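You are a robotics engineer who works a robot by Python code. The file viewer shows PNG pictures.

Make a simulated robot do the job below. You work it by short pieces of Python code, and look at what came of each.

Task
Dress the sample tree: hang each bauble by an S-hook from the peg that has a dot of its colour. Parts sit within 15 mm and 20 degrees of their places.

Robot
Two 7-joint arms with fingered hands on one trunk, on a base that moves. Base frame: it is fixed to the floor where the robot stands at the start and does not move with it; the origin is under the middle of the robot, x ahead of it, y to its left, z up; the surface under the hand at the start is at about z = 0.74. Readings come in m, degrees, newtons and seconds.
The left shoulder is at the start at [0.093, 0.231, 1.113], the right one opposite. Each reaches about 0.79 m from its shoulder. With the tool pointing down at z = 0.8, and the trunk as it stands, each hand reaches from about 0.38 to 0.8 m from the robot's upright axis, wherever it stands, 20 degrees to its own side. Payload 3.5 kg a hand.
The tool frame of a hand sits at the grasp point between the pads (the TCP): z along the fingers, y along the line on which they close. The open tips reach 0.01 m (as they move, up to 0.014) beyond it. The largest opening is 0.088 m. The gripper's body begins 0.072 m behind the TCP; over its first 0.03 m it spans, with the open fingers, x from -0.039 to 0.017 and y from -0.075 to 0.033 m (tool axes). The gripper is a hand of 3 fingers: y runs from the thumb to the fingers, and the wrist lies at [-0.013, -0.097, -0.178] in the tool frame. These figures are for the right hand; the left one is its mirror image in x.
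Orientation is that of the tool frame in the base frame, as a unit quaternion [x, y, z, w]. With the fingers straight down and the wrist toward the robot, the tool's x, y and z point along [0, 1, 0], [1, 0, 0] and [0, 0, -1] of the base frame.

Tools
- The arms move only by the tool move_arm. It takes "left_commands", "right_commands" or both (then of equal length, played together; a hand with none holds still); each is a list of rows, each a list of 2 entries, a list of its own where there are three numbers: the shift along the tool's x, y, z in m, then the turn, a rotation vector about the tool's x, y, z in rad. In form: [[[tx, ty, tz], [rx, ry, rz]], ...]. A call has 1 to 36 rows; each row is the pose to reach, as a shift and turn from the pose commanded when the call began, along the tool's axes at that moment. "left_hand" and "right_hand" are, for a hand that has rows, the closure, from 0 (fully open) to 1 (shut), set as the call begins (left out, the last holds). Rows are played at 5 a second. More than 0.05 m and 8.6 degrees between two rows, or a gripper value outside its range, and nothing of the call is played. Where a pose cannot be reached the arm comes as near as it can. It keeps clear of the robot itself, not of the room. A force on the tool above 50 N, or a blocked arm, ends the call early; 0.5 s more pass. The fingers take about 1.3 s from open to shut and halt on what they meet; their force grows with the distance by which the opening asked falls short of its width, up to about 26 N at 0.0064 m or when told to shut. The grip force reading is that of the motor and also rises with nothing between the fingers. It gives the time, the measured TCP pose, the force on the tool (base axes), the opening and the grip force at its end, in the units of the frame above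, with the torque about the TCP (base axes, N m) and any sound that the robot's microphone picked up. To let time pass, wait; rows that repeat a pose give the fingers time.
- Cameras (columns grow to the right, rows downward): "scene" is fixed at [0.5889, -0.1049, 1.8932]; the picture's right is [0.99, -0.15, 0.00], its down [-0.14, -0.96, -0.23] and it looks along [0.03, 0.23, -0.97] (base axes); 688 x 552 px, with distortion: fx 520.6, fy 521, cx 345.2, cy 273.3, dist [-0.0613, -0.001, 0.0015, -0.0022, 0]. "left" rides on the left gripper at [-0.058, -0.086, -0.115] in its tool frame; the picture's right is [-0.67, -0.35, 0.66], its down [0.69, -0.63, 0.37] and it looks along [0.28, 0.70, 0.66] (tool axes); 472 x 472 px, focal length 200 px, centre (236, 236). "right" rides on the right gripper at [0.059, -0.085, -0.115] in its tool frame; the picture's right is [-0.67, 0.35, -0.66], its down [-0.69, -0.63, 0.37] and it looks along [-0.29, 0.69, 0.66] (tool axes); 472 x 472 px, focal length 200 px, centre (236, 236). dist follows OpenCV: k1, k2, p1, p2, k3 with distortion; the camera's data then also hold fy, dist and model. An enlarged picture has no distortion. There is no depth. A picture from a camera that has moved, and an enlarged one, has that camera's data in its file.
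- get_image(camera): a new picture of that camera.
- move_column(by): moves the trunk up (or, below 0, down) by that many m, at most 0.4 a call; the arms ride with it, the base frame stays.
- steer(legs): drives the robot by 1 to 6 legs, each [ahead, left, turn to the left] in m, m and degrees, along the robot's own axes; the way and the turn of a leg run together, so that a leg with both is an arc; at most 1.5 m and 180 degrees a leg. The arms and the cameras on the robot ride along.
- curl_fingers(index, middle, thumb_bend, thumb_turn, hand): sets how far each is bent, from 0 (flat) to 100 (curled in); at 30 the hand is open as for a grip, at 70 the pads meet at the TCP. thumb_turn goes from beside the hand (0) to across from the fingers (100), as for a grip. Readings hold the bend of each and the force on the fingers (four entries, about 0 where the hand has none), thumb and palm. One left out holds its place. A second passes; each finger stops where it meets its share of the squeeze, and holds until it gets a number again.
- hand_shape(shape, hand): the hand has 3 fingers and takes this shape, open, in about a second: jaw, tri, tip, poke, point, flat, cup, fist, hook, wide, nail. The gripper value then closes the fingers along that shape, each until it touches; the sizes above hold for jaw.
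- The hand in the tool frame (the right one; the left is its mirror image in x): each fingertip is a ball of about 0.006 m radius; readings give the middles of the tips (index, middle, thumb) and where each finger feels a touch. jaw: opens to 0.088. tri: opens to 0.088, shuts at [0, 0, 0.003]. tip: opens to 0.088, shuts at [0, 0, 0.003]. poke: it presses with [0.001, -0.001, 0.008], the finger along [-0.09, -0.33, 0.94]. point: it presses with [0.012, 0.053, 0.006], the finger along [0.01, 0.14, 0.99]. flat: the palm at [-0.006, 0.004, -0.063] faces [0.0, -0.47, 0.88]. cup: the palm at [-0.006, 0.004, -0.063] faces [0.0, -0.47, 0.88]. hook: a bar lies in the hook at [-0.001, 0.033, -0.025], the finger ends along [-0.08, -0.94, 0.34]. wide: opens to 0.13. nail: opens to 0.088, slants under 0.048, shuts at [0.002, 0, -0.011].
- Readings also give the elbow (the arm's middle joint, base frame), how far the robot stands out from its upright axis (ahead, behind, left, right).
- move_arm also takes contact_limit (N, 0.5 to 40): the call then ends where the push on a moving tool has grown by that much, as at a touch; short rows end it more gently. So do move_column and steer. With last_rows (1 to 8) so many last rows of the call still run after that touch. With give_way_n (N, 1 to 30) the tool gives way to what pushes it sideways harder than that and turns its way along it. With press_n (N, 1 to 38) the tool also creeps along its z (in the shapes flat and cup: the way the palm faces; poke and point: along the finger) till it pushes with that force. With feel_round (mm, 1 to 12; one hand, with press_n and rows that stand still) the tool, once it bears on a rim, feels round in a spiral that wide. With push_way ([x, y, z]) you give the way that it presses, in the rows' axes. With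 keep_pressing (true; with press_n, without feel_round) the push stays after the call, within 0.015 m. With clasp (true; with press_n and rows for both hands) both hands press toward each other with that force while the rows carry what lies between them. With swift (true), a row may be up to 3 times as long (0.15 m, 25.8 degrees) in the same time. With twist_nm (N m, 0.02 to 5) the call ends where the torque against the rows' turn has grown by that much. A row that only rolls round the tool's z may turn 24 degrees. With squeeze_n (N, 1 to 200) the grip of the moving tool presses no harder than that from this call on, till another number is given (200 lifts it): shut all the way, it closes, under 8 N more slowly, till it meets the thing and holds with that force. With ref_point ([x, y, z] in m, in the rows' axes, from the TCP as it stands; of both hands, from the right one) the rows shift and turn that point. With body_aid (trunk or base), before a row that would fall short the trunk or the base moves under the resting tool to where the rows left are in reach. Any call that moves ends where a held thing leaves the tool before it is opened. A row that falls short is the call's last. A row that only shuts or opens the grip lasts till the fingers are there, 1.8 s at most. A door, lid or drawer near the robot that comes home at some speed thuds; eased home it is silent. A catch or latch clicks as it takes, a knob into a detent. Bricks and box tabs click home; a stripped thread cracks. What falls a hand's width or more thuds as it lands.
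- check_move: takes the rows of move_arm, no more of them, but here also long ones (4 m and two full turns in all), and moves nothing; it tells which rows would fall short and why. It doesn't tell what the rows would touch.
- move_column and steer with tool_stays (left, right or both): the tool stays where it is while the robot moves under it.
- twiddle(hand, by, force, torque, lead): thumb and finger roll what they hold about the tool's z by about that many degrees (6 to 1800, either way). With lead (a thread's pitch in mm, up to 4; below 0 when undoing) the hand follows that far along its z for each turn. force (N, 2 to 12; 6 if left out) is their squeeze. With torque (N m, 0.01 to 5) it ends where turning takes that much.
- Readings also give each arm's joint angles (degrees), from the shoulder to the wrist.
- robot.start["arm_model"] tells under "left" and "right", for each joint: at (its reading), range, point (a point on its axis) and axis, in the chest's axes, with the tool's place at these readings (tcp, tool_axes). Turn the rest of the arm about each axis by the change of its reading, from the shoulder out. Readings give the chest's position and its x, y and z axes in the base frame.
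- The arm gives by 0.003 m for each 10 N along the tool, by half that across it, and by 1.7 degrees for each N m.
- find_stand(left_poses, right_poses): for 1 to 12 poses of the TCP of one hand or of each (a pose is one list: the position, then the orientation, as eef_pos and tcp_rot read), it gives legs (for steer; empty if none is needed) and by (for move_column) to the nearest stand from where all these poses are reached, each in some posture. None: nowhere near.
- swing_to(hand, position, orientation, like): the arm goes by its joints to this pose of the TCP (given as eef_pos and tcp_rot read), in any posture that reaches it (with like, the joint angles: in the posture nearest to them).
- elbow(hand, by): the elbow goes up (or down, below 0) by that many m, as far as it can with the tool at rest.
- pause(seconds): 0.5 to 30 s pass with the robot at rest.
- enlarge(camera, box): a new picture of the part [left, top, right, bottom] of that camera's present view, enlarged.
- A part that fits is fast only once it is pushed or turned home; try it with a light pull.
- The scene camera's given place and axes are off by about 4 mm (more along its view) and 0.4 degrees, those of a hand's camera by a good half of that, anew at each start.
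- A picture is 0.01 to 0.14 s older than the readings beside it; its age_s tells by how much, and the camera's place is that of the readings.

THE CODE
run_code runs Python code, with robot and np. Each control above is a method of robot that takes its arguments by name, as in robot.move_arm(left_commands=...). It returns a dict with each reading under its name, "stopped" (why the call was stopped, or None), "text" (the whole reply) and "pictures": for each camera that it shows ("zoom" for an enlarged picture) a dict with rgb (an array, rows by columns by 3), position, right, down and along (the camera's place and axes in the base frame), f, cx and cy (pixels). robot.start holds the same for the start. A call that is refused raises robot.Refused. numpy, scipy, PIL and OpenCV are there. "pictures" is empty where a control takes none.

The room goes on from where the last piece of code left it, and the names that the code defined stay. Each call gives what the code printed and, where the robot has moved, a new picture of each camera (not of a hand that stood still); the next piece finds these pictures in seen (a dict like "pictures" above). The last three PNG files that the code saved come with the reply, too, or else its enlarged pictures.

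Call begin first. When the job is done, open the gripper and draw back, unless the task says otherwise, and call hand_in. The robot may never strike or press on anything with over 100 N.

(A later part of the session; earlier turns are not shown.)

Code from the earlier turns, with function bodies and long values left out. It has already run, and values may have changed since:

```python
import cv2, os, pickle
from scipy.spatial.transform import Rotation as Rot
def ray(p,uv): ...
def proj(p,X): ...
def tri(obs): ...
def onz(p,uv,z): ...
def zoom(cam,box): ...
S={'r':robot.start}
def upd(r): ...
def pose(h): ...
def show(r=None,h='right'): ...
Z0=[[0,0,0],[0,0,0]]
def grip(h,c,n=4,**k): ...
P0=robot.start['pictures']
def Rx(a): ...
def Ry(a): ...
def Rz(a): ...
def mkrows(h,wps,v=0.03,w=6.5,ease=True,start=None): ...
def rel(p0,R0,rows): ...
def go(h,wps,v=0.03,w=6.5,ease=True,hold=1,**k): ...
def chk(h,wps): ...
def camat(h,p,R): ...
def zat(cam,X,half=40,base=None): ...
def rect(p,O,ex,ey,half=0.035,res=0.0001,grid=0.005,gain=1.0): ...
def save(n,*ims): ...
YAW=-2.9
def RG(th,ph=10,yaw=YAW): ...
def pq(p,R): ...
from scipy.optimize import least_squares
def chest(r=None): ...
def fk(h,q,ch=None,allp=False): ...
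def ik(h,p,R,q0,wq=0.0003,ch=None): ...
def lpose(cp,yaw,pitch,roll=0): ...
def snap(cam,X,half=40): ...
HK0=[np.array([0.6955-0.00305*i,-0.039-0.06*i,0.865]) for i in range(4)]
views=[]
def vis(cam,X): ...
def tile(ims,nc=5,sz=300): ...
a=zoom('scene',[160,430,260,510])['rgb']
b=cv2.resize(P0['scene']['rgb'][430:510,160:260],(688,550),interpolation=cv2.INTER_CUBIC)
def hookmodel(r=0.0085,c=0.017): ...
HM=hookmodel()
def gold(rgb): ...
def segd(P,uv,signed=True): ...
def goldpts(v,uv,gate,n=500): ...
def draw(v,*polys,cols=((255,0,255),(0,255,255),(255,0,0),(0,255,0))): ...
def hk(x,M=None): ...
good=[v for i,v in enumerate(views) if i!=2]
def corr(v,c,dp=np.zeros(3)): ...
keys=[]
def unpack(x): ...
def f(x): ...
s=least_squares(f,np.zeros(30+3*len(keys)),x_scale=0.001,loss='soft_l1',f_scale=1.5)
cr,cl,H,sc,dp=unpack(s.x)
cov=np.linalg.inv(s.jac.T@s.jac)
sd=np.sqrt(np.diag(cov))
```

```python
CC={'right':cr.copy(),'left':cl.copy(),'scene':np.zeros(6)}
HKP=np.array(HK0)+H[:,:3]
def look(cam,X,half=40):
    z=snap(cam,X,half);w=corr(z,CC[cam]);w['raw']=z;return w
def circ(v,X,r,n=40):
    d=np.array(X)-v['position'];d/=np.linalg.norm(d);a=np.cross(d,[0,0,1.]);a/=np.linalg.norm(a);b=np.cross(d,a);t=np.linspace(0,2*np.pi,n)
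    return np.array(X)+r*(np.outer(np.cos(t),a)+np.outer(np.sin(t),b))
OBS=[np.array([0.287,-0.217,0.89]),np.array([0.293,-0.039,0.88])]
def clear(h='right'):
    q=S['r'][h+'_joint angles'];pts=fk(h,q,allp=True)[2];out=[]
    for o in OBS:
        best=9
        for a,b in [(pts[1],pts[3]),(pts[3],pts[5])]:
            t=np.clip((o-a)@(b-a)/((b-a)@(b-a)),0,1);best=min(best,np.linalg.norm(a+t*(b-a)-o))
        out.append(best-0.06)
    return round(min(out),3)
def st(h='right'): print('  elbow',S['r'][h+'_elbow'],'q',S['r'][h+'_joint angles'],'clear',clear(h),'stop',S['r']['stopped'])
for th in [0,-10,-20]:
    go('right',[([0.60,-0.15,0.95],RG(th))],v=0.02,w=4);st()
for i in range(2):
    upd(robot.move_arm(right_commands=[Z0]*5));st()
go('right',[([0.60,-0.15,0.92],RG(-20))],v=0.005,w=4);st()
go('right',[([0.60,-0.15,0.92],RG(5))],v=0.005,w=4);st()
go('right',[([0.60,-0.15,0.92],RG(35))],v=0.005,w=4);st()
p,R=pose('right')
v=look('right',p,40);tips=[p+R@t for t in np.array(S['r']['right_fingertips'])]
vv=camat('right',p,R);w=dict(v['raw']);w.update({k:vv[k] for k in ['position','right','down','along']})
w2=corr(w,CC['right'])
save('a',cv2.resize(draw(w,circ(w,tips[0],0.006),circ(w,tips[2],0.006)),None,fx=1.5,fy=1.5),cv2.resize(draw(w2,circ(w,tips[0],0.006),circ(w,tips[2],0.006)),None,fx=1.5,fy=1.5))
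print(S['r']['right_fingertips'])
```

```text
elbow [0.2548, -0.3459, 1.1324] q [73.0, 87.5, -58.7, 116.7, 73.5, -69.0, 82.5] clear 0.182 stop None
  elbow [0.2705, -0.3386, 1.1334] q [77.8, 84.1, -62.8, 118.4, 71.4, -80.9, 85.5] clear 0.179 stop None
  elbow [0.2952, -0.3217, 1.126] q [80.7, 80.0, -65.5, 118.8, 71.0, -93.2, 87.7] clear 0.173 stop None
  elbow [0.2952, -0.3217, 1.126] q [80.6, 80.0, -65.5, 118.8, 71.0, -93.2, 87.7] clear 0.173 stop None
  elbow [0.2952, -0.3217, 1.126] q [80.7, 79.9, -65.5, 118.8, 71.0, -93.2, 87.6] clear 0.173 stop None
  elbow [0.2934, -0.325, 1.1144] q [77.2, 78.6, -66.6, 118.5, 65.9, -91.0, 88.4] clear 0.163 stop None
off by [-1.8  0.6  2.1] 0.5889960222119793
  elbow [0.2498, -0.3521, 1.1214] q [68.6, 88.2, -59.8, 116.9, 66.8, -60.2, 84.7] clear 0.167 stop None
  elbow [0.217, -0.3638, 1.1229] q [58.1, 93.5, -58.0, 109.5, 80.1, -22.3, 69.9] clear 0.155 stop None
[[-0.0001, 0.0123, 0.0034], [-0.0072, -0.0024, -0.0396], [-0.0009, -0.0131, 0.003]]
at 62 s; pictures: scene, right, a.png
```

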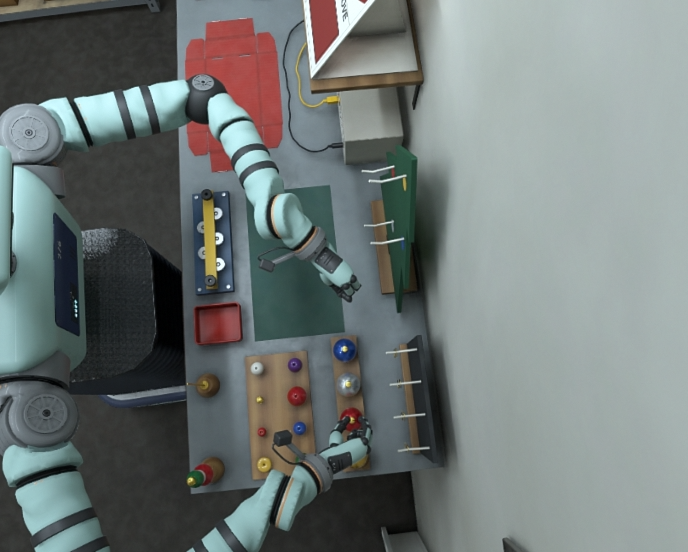

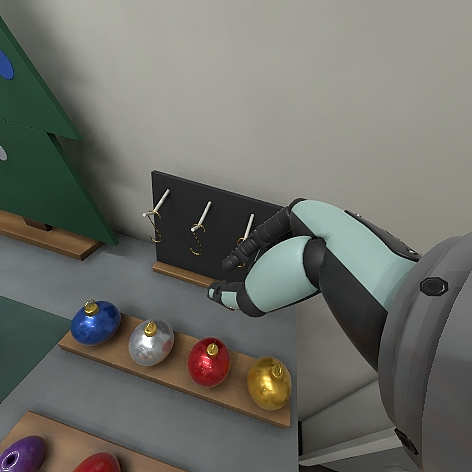

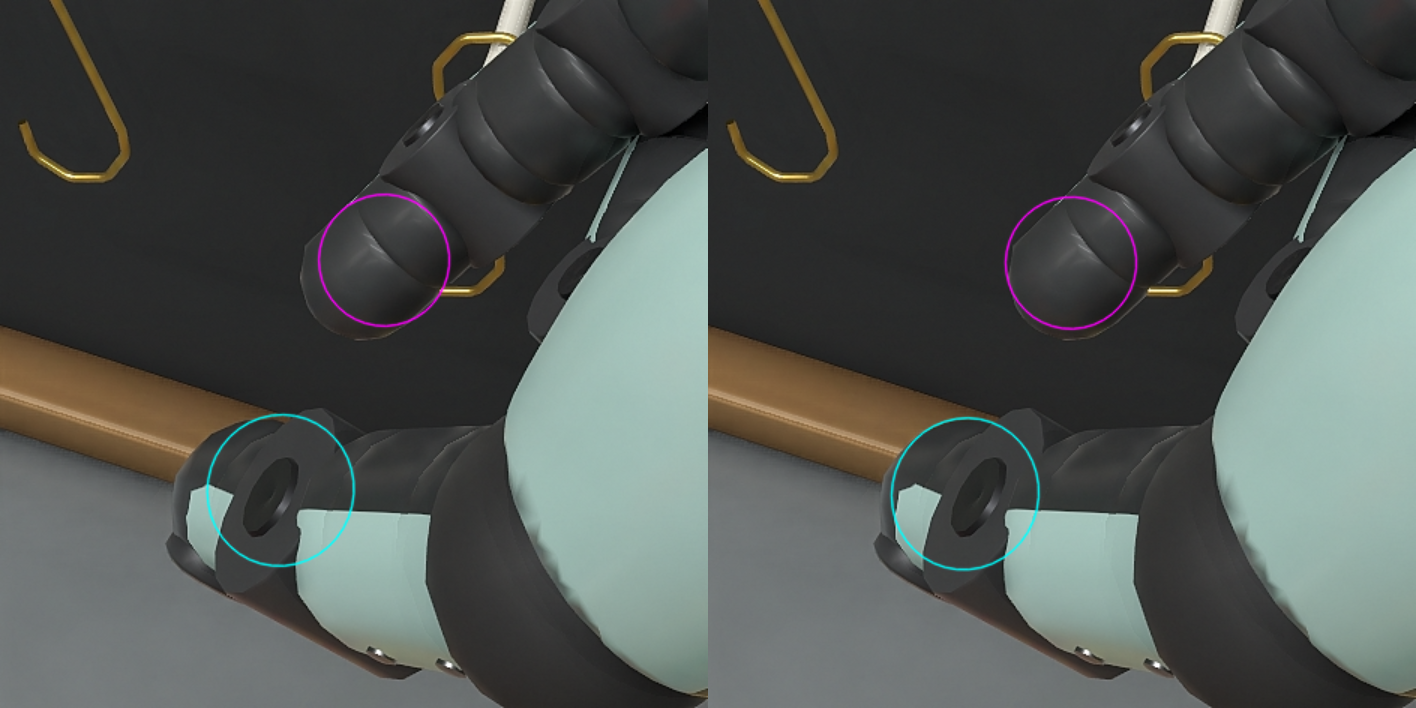

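```python
RH=Rz(-2.8)
PIN=np.array([0,-0.003,-0.0052]);PT=np.array([0,-0.0003,0.003])
RGR=RG(35,10,-2.8);DIN=RH@np.array([0,-np.sin(np.radians(35)),np.cos(np.radians(35))])
def gpos(i,back=0): return HKP[i]+RH@PIN-RGR@PT+DIN*back
r=upd(robot.elbow(hand='right',by=-0.05));st()
go('right',[(gpos(3,0.10)-[0.03,0,0],RGR)],v=0.012);st()
go('right',[(gpos(3,0.06),RGR)],v=0.008);st()
L=lpose([0.48,0.05,0.95],-40,25);print(L[0],proj(camat('left',*L),[HKP[0],HKP[3],[0.6,-0.01,0.8],[0.6,-0.226,0.8]]))
print(chk('left',[L]))
go('left',[L],v=0.015);st('left')
def tipsw(h='right'):
    p,R=pose(h);return [p+R@t for t in np.array(S['r'][h+'_fingertips'])]
def both(X,polys=(),hl=40,hr=40,name='a'):
    vl=look('left',X,hl);vr=look('right',X,hr);t=tipsw()
    ims=[cv2.resize(draw(v,circ(v,t[0],0.006),circ(v,t[2],0.006),*polys),None,fx=1.5,fy=1.5,interpolation=cv2.INTER_CUBIC) for v in (vl,vr)]
    ims[0]=np.clip(ims[0]*1.3,0,255).astype(np.uint8)
    save(name,*ims);return vl,vr
def hw(i): return HM@RH.T+HKP[i]
vl,vr=both(gpos(3,0.03),[hw(3)],hr=55)
```

```text
elbow [0.2077, -0.3668, 1.0826] q [41.3, 88.1, -35.2, 108.9, 83.1, -31.9, 66.8] clear 0.141 stop None
off by [-1.3254 -0.872  -1.6708] 0.345516166571911
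  elbow [0.2362, -0.3587, 1.0592] q [44.6, 80.0, -25.8, 74.4, 125.2, -50.3, 20.7] clear 0.144 stop None
off by [1.9538 0.6123 1.7953] 0.24224495352158218
  elbow [0.2685, -0.3347, 1.0316] q [50.3, 71.9, -29.8, 68.4, 118.9, -49.0, 20.5] clear 0.114 stop None
[0.6142 0.0131 0.8821] [[240.8739 242.8812]
 [299.4831 148.735 ]
 [334.4563 301.3591]
 [386.9141 145.2391]]
every row is in reach
left fingertips at the last pose, as now bent (base frame): [[0.592, 0.026, 0.924], [0.6, 0.036, 0.923], [0.609, -0.004, 0.903]]
  elbow [0.4044, 0.3967, 0.9807] q [76.9, 19.7, -60.9, 87.0, 37.9, -58.4, 65.9] clear 0.23 stop None
at 72 s; pictures: scene, right, left, a.png
```

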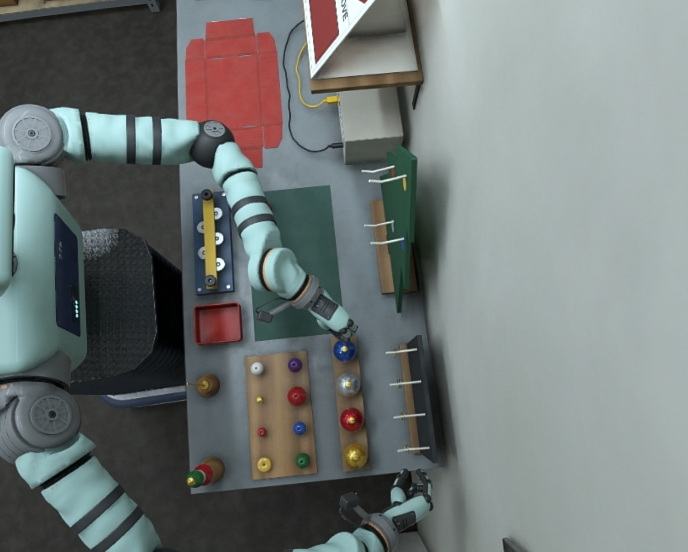

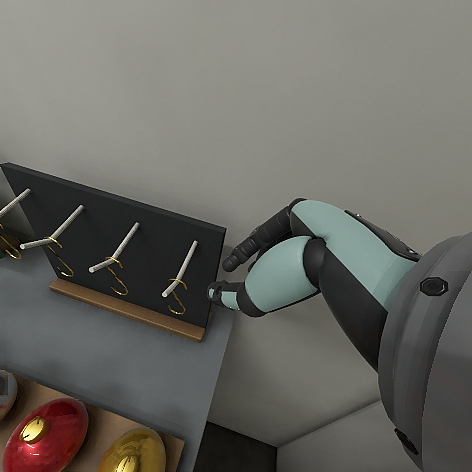

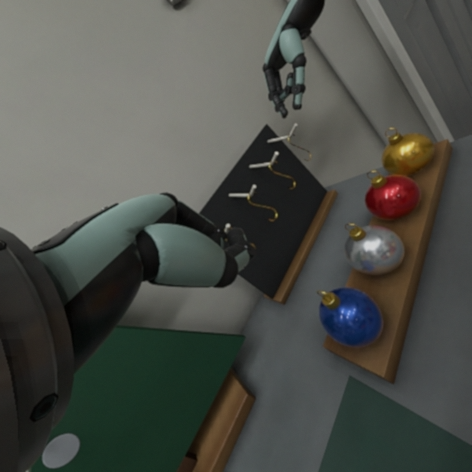

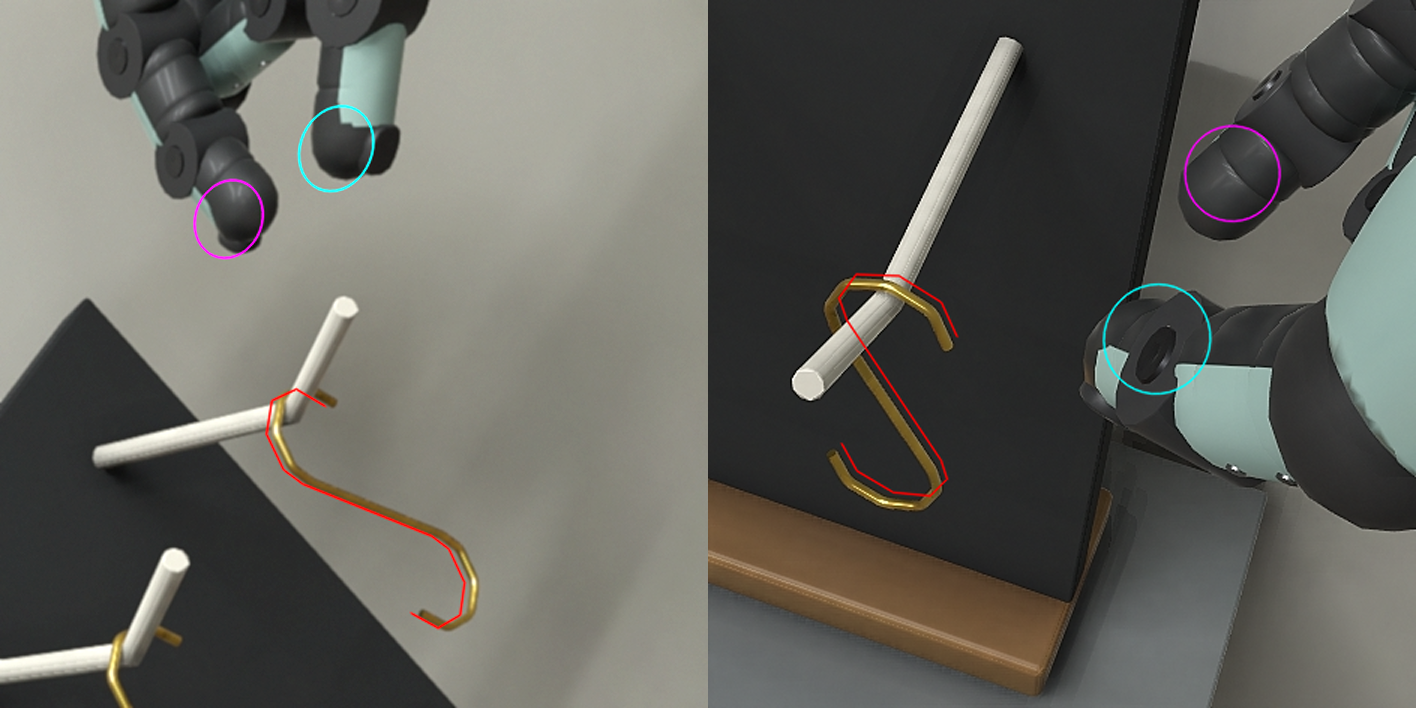

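```python
CMD={h:pose(h) for h in ['left','right']};NAV={'left':1,'right':1};LOG=[]
def go(h,wps,v=0.03,w=6.5,ease=True,hold=2,filt=True,rows=None,**k):
    if rows is None: rows=mkrows(h,wps,v,w,ease,start=CMD[h])
    rows=list(rows)+[rows[-1]]*hold
    while rows:
        part,rows=rows[:36],rows[36:]
        r=upd(robot.move_arm(**{h+'_commands':rel(*CMD[h],part)},**k))
        if r['stopped']:
            print('STOPPED',r['stopped']);CMD[h]=pose(h);NAV[h]=1;return r
        CMD[h]=part[-1]
    p,R=pose(h);pc,Rc=CMD[h]
    ep=p-pc;er=Rot.from_matrix(Rc.T@R).as_rotvec();LOG.append((h,ep,er))
    if np.linalg.norm(ep)>0.004 or np.linalg.norm(er)>0.02: print('off by',ep*1000,np.degrees(er))
    if filt:
        NAV[h]+=1;a=max(1/NAV[h],0.1)
        CMD[h]=(pc+a*ep,Rc@Rot.from_rotvec(a*er).as_matrix())
    for l in r['text'].split('\n'):
        if any(w_ in l for w_ in ['leant','sound','thud','short','click','touch','left the']): print('   >>',l)
    return r
def look(cam,X,half=40):
    z=snap(cam,X,half);w=dict(z)
    if cam!='scene':
        vv=camat(cam,*CMD[cam]);w.update({k:vv[k] for k in ['position','right','down','along']});w['cmd']=CMD[cam]
    w=corr(w,CC[cam]);w['raw']=z;return w
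def tipsw(h='right'):
    p,R=CMD[h];return [p+R@t for t in np.array(S['r'][h+'_fingertips'])]
def fithook(vs,p0,R0,sp=0.003,sr=2,gates=(40,22,14),verbose=True):
    x=np.zeros(6)
    def M(x): return HM@(Rot.from_rotvec(x[3:]).as_matrix()@R0).T+p0+x[:3]
    for g in gates:
        Ps=[goldpts(v,proj(v,M(x)),g,400) for v in vs]
        def f(x): return np.concatenate([segd(P,proj(v,M(x)))/4 for v,P in zip(vs,Ps) if len(P)]+[x[:3]/sp,x[3:]/np.radians(sr)])
        s=least_squares(f,x,loss='soft_l1',f_scale=1.5,x_scale=[.001]*3+[.02]*3);x=s.x
    if verbose: print('  fit d',(x[:3]*1000).round(1),'rot',np.degrees(x[3:]).round(1),'n',[len(P) for P in Ps],'rms',(4*np.std(s.fun[:-6])).round(1))
    return p0+x[:3],Rot.from_rotvec(x[3:]).as_matrix()@R0
# settle the estimate of both commanded poses with small moves
for k in range(6):
    for h in ['left','right']:
        p,R=CMD[h];go(h,[(p+[0,0,0.004*(-1)**k],R)],hold=2)
print([(h,(e*1000).round(1)) for h,e,_ in LOG])
go('right',[(gpos(3,0.06),RGR)],v=0.005,filt=False)
v1=look('right',HKP[3]);p1,_=fithook([v1],HKP[3],RH,sr=0.3)
go('right',[(gpos(3,0.035),RGR)],v=0.005,filt=False)
v2=look('right',HKP[3]);p2,_=fithook([v2],HKP[3],RH,sr=0.3)
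p12,R12=fithook([v1,v2],HKP[3],RH,sr=0.3)
vl,vr=both(gpos(3,0.015),[HM@R12.T+p12],hr=45);fithook([vl],HKP[3],RH,sr=0.3)
```

```text
[('left', array([-0.5,  0.7, -0.3])), ('right', array([-2. ,  0.4, -0.1])), ('left', array([0.6, 0.6, 0. ])), ('right', array([-1.6,  1.3, -0.8])), ('left', array([ 0.1,  1.6, -2.3])), ('right', array([ 0.4,  0.1, -0.2])), ('left', array([ 0.2, -0.3,  0. ])), ('right', array([0.5, 0.1, 0.3])), ('left', array([-0.5, -1.1, -0.9])), ('right', array([-1. , -1.5,  1.4])), ('left', array([-0.3, -0.6,  0.4])), ('right', array([ 0.3, -0. ,  1. ]))]
  fit d [-1.8  0.8 -0.1] rot [0.1 0.1 0.2] n [400] rms 3.1
  fit d [-2.5  0.9 -0.2] rot [ 0.2 -0.   0.2] n [400] rms 3.3
  fit d [ 0.5  1.8 -4. ] rot [-0.3  1.1  0.7] n [400, 400] rms 3.3
  fit d [-1.7  2.6  2. ] rot [ 0.1 -0.1 -0.1] n [400] rms 1.6
at 84 s; pictures: scene, right, a.png
```

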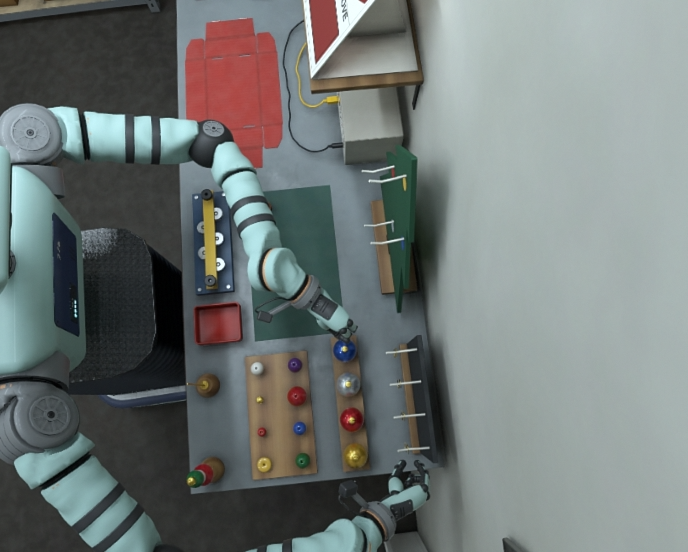

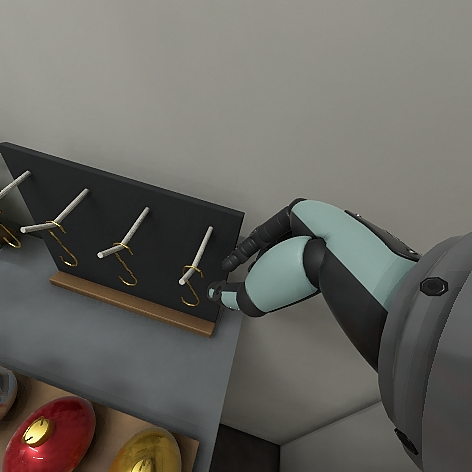

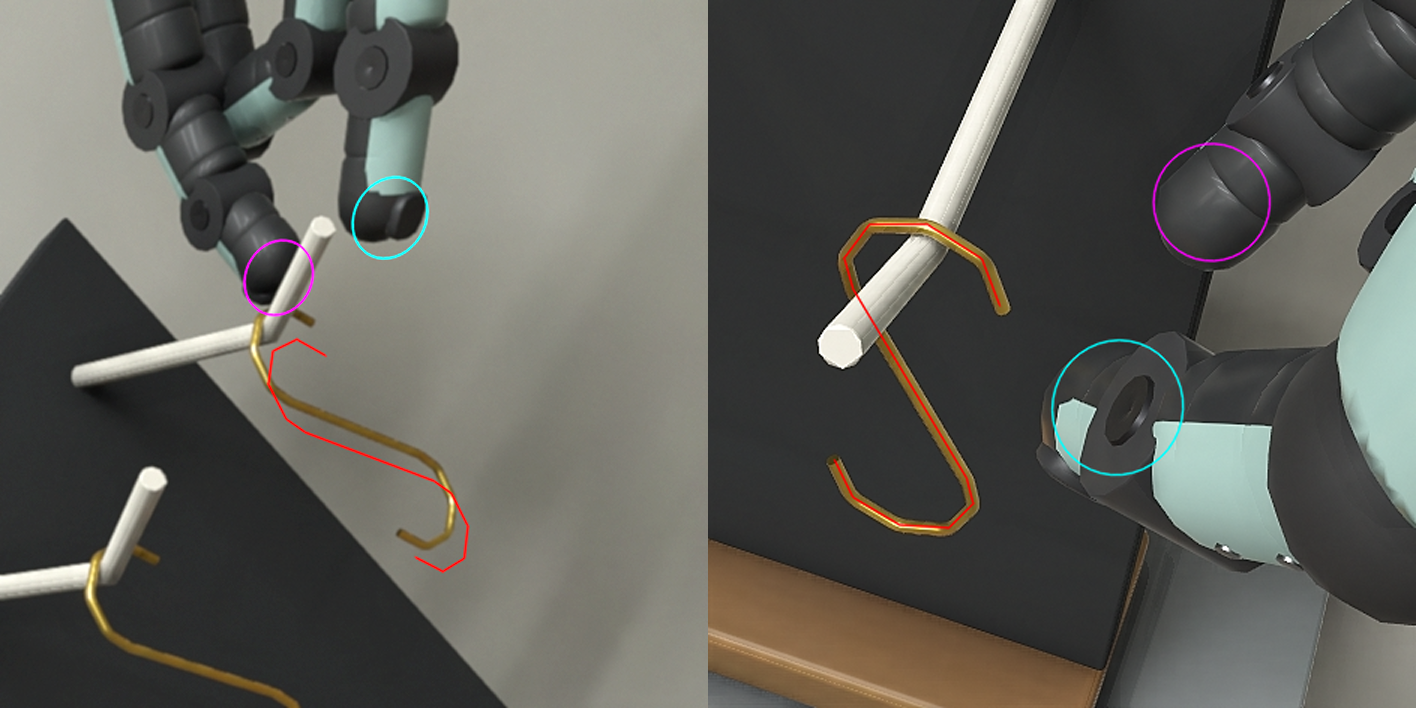

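```python
HC=(p1+p2)/2
def gp(back=0): return HC+RH@PIN-RGR@PT+DIN*back
def ff(): print('  F',S['r']['right_contact_force'],'ff',S['r']['right_finger forces'],'open',S['r']['right_opening'],'grip',S['r']['right_gripper_force'],'tips',S['r']['right_fingertips'])
go('right',[(gp(0.016),RGR)],v=0.003,filt=False,contact_limit=3);ff()
vl,vr=both(gp(0.008),[HM@RH.T+HC],hr=45,name='a')
if not S['r']['stopped'] and max(S['r']['right_finger forces'])<0.5:
    go('right',[(gp(0.0),RGR)],v=0.002,filt=False,contact_limit=3);ff();st()
    vl,vr=both(gp(0.005),[HM@RH.T+HC],hr=45,name='b')
```

```text
F [0.7, -0.1, 0.2] ff [0.0, 0.1, 0.1, 0.0, 0.0, 0.1] open 0.0125 grip 0.0 tips [[-0.0001, 0.0123, 0.0034], [-0.0072, -0.0024, -0.0396], [-0.0009, -0.0131, 0.003]]
  F [0.0, 0.1, -0.1] ff [0.0, 0.1, 0.0, 0.0, 0.1, 0.1] open 0.0125 grip 0.0 tips [[-0.0001, 0.0123, 0.0034], [-0.0072, -0.0024, -0.0396], [-0.0009, -0.0131, 0.003]]
  elbow [0.2683, -0.3291, 1.0119] q [47.2, 68.0, -32.8, 72.2, 109.7, -40.3, 23.3] clear 0.098 stop None
at 90 s; pictures: scene, right, a.png, b.png
```

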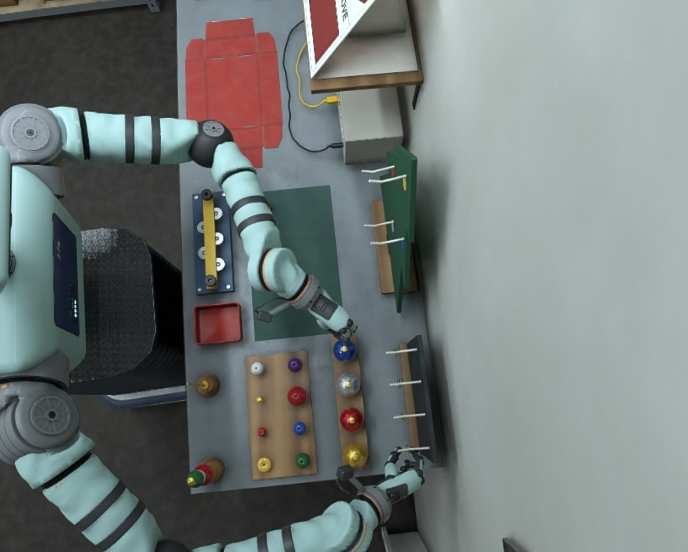

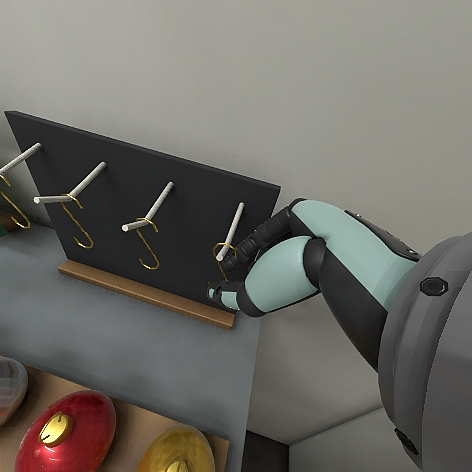

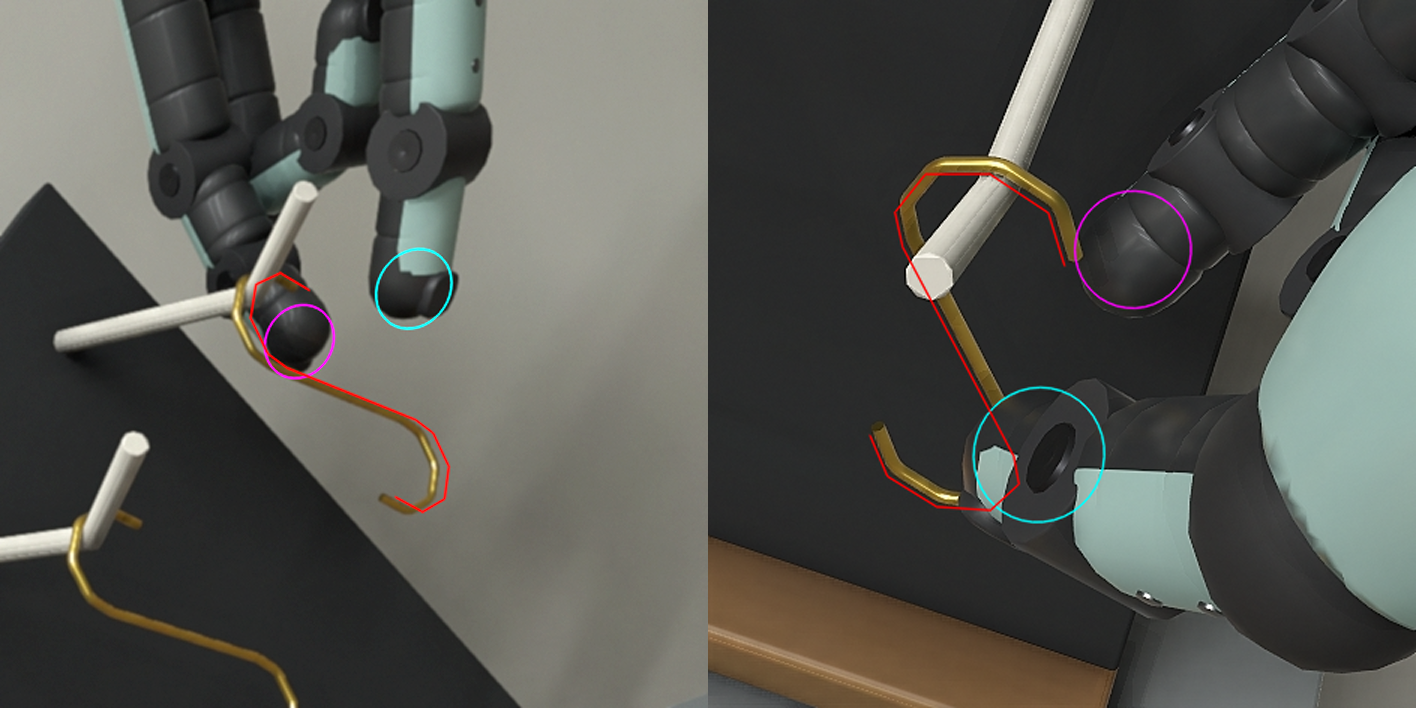

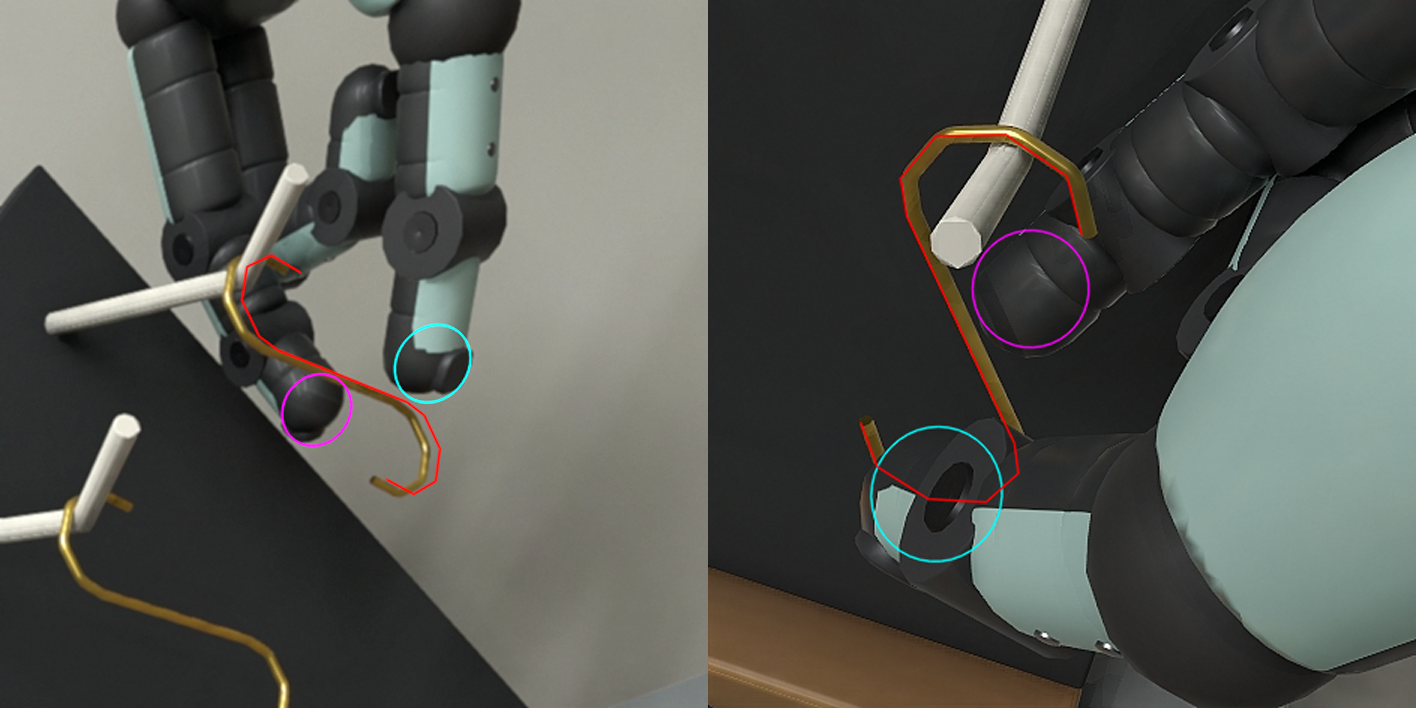

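```python
go('right',[(gp(0.0)+[0.0007,0,0],RGR)],v=0.002,filt=False)
r=go('right',None,rows=[CMD['right']]*6,filt=False,right_hand=1.0,squeeze_n=10);ff();print(r['text'])
vl,vr=both(gp(0.005),[HM@RH.T+HC],hr=45,name='b')
```

```text
F [-0.3, 0.2, 0.8] ff [0.0, 0.1, 0.0, 0.0, 0.0, 0.0] open 0.0 grip 10.4 tips [[0.0019, 0.0013, 0.0011], [-0.0078, -0.0025, -0.0485], [-0.0029, -0.0014, 0.0014]]
clock: 92.8
left_eef_pos: [0.6151, 0.0125, 0.8827]
left_tcp_rot: [0.885, 0.411, 0.092, 0.196]
left_contact_force: [-0.2, -0.3, 0.2]
left_mean force: [-0.03, -0.17, -0.19]
left_moment: [-0.03, -0.02, 0.01]
left_opening: 0.0809
left_gripper_force: 0.1
left_shape: fist
left_bend: [100.0, 100.0, 86.0, 85.0]
left_finger forces: [0.1, 0.1, 0.0, 0.0, 0.0, 0.0]
left_fingertips: [[-0.0051, -0.0054, -0.0486], [0.008, -0.0054, -0.0476], [-0.0157, 0.0153, -0.0161]]
left_joint angles: [76.5, 19.7, -61.2, 86.8, 37.4, -57.8, 65.9]
left_elbow: [0.4013, 0.3975, 0.9829]
right_eef_pos: [0.689, -0.2228, 0.8601]
right_tcp_rot: [0.708, 0.634, 0.273, -0.146]
right_contact_force: [-0.3, 0.2, 0.8]
right_mean force: [-0.02, 0.09, -0.05]
right_moment: [0.02, 0.0, -0.05]
right_opening: 0.0
right_gripper_force: 10.4
right_shape: tip
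right_bend: [71.0, 100.0, 70.0, 100.0]
right_finger forces: [0.0, 0.1, 0.0, 0.0, 0.0, 0.0]
right_fingertips: [[0.0019, 0.0013, 0.0011], [-0.0078, -0.0025, -0.0485], [-0.0029, -0.0014, 0.0014]]
right_joint angles: [47.3, 67.9, -32.8, 72.1, 109.7, -40.4, 23.2]
right_elbow: [0.2688, -0.3259, 1.0102]
right joints allow a turn about the tool's z of: [110.0, -50.0]
trunk travel left (down, up): [-0.175, 0.279]
robot x, y, heading: [0.0306, 0.1608, 0.1]
stands out: [0.682, 0.259, 0.313, 0.558]
chest position: [0.0661, 0.157, 1.0957]
chest axes: [[0.9782, 0.0001, -0.2077], [0.0002, 1.0, 0.0017], [0.2077, -0.0017, 0.9782]]
stops so far: 1
at 93 s; pictures: scene, right, b.png
```

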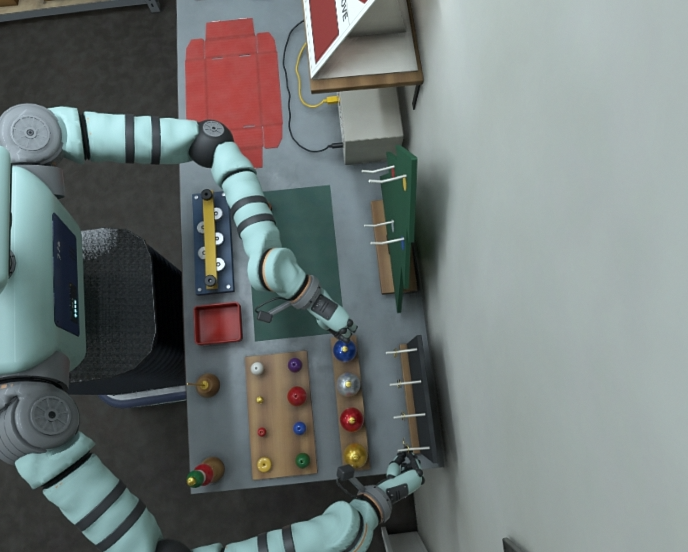

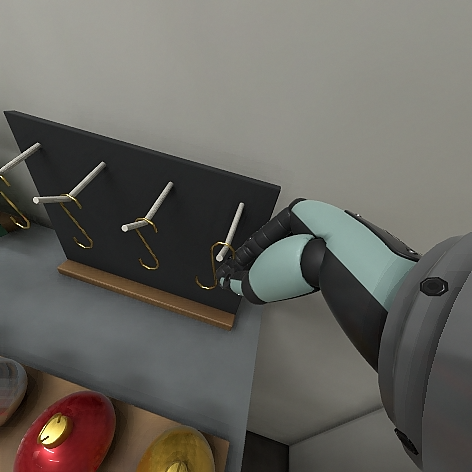

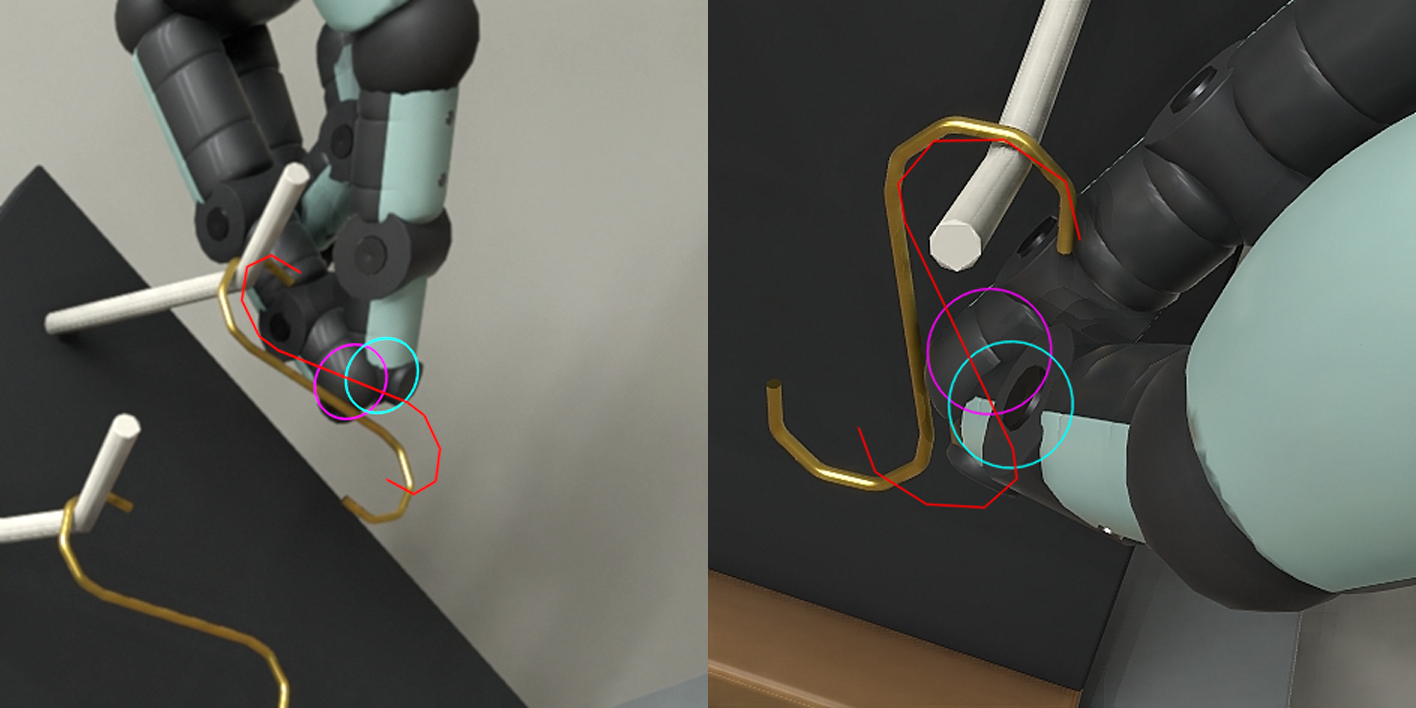

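```python
r=go('right',None,rows=[CMD['right']]*6,filt=False,right_hand=0.88);ff()
upd(robot.pause(seconds=3))
vl,vr=both(gp(0.005),[HM@RH.T+HC],hr=45,name='b')
def intool(ph,Rh):
    p,R=CMD['right'];return R.T@(ph-p),R.T@Rh
def barinfo(ph,Rh):
    pt,Rt=intool(ph,Rh);d=Rt@np.array([0,0.5,0.866]);s=-pt[0]/d[0]
    print('  bar crosses x=0 at',((pt+s*d)*1000).round(1),'mm from waist',round(s*1000,1),'dir',d.round(2),'normal',Rt[:,0].round(2))
ph,Rh=fithook([vr],HC,RH,sr=1);barinfo(ph,Rh)
ph2,Rh2=fithook([vl],HC,RH,sr=1);barinfo(ph2,Rh2)
p,R=CMD['right']
t=tipsw()
save('c',rect(vl,p,R[:,1],-R[:,2],half=0.025,res=0.00007,gain=1.8),np.clip(cv2.resize(vl['rgb'][180:340,160:320],None,fx=4.4,fy=4.4,interpolation=cv2.INTER_CUBIC)*1.8,0,255).astype(np.uint8))
```

```text
F [1.2, 0.2, -0.3] ff [0.0, 0.0, 0.1, 0.1, 0.1, 0.0] open 0.0105 grip 0.1 tips [[0.0014, 0.011, 0.0042], [-0.0073, -0.0031, -0.0401], [0.0003, -0.0122, 0.0021]]
  fit d [-0.1 -0.8  0.8] rot [-0.1 -0.4 -0.2] n [400] rms 3.3
  bar crosses x=0 at [ 0.  -0.8  1.7] mm from waist -5.8 dir [ 0.91  0.07 -0.41] normal [0.   0.99 0.17]
  fit d [-0.3  2.1  2.4] rot [-0.4  0.7 -2. ] n [400] rms 1.9
  bar crosses x=0 at [ 0.  -1.7  3.3] mm from waist -9.4 dir [ 0.91  0.1  -0.4 ] normal [-0.04  0.99  0.16]
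at 98 s; pictures: scene, right, b.png, c.png
```

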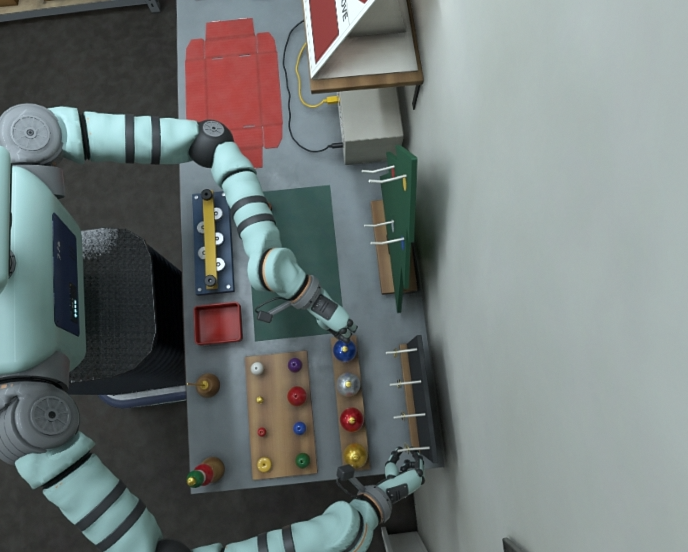

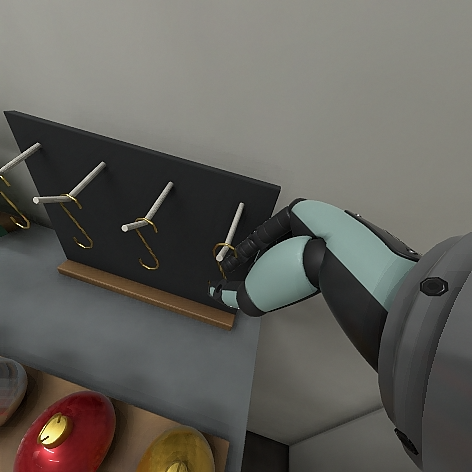

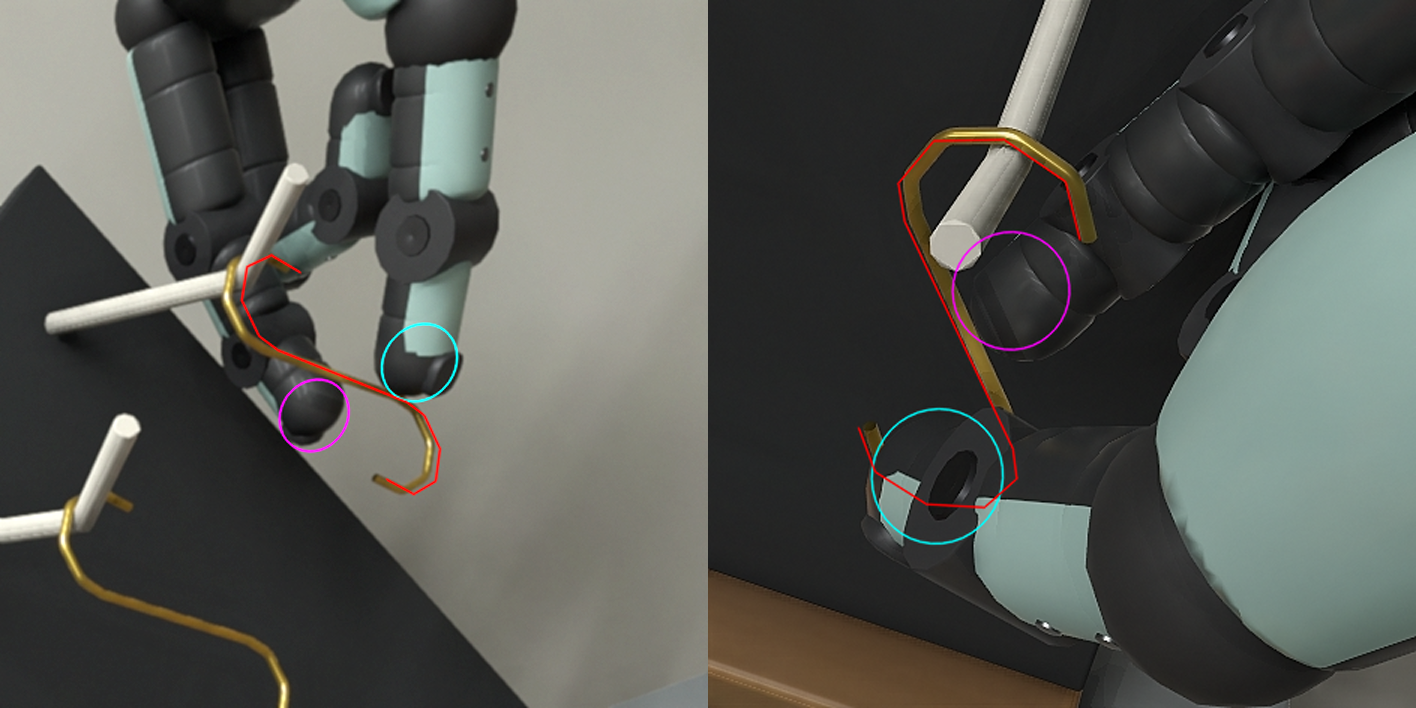

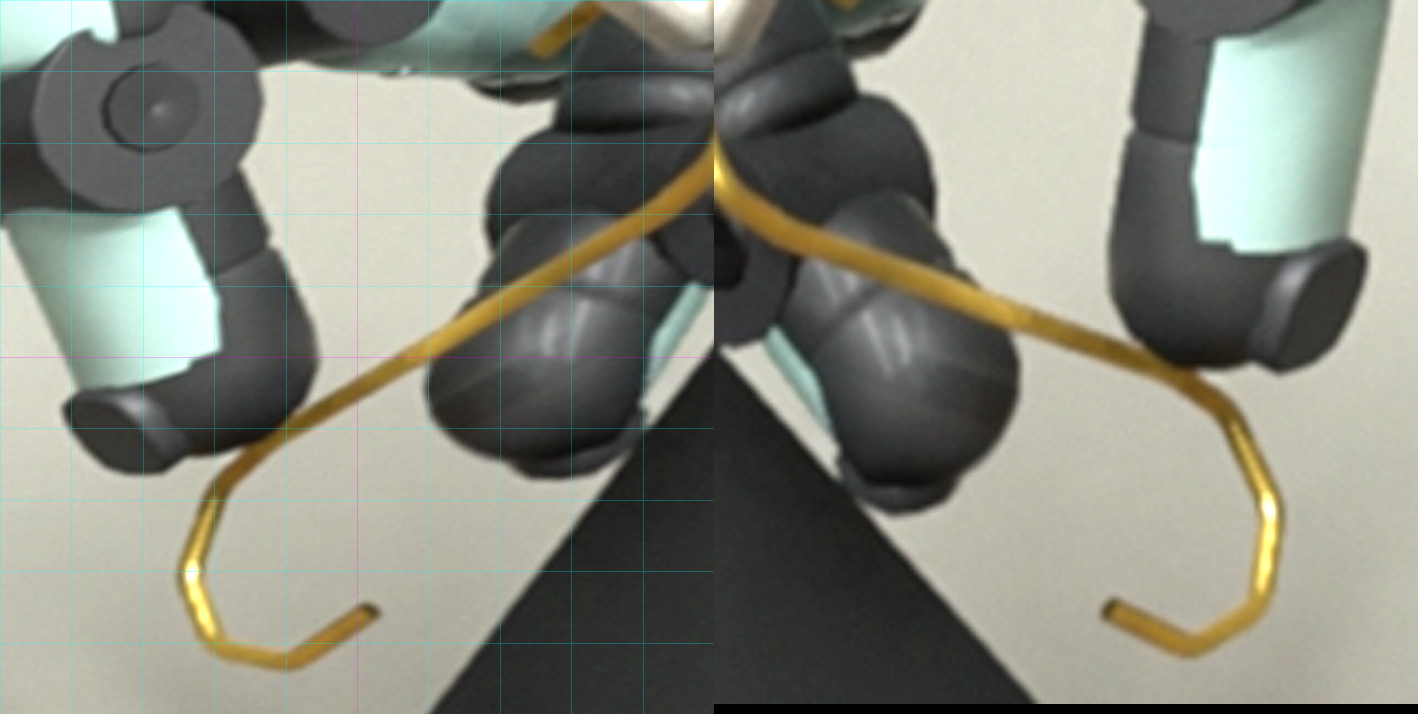

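```python
go('right',[(gp(-0.002)+[0.0003,0,0],RGR)],v=0.002,filt=False)
def closeup(name,X=None):
    X=CMD['right'][0] if X is None else X
    vl=look('left',X,40);vr=look('right',X,40)
    a=np.clip(cv2.resize(vl['rgb'][86:386,86:386],(600,600),interpolation=cv2.INTER_CUBIC)*1.5,0,255).astype(np.uint8)
    b=np.clip(cv2.resize(vr['rgb'],(600,600),interpolation=cv2.INTER_CUBIC)*1.2,0,255).astype(np.uint8)
    save(name,a,b);return vl,vr
r=go('right',None,rows=[CMD['right']]*5,filt=False,right_hand=0.95,squeeze_n=5);ff()
vl,vr=closeup('a');ph,Rh=fithook([vr],HC,RH,sr=3);barinfo(ph,Rh)
r=go('right',None,rows=[CMD['right']]*5,filt=False,right_hand=0.99);ff()
vl,vr=closeup('b');ph,Rh=fithook([vr],HC,RH,sr=5);barinfo(ph,Rh)
upd(robot.pause(seconds=3));ff()
vl,vr=closeup('c');ph,Rh=fithook([vr],HC,RH,sr=5);barinfo(ph,Rh)
```

```text
F [-0.3, -0.3, 0.2] ff [0.0, 0.0, 0.0, 0.1, 0.0, 0.1] open 0.0048 grip 0.0 tips [[0.0007, 0.0087, 0.0034], [-0.0067, -0.0029, -0.039], [-0.0001, -0.0078, 0.0025]]
  fit d [-1.6 -1.   1.6] rot [0.1 1.4 1.8] n [400] rms 3.6
  bar crosses x=0 at [ 0.  -1.5 -1.2] mm from waist -6.0 dir [ 0.91  0.08 -0.42] normal [0.01 0.98 0.21]
  F [-0.7, -1.0, -0.7] ff [0.0, 0.0, 0.0, 0.1, 0.1, 0.1] open 0.0002 grip 4.9 tips [[0.0008, 0.0023, 0.0027], [-0.0068, -0.0018, -0.0475], [0.0, -0.0034, 0.0023]]
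  fit d [-2.8 -6.7  3.1] rot [-19.8   4.7  19. ] n [400] rms 3.6
  bar crosses x=0 at [ 0.  -0.9 -8.1] mm from waist -1.6 dir [ 0.98 -0.14 -0.13] normal [0.18 0.88 0.43]
  F [0.7, -0.4, 0.4] ff [0.0, 0.1, 0.0, 0.0, 0.0, 0.0] open 0.0002 grip 5.1 tips [[0.0008, 0.0023, 0.0027], [-0.0068, -0.0018, -0.0475], [0.0, -0.0034, 0.0023]]
  fit d [-3.4 -7.1  3.7] rot [-20.6   4.7  19.3] n [400] rms 3.7
  bar crosses x=0 at [ 0.  -1.3 -9. ] mm from waist -1.7 dir [ 0.98 -0.15 -0.12] normal [0.19 0.88 0.44]
at 106 s; pictures: scene, right, a.png, b.png, c.png
```

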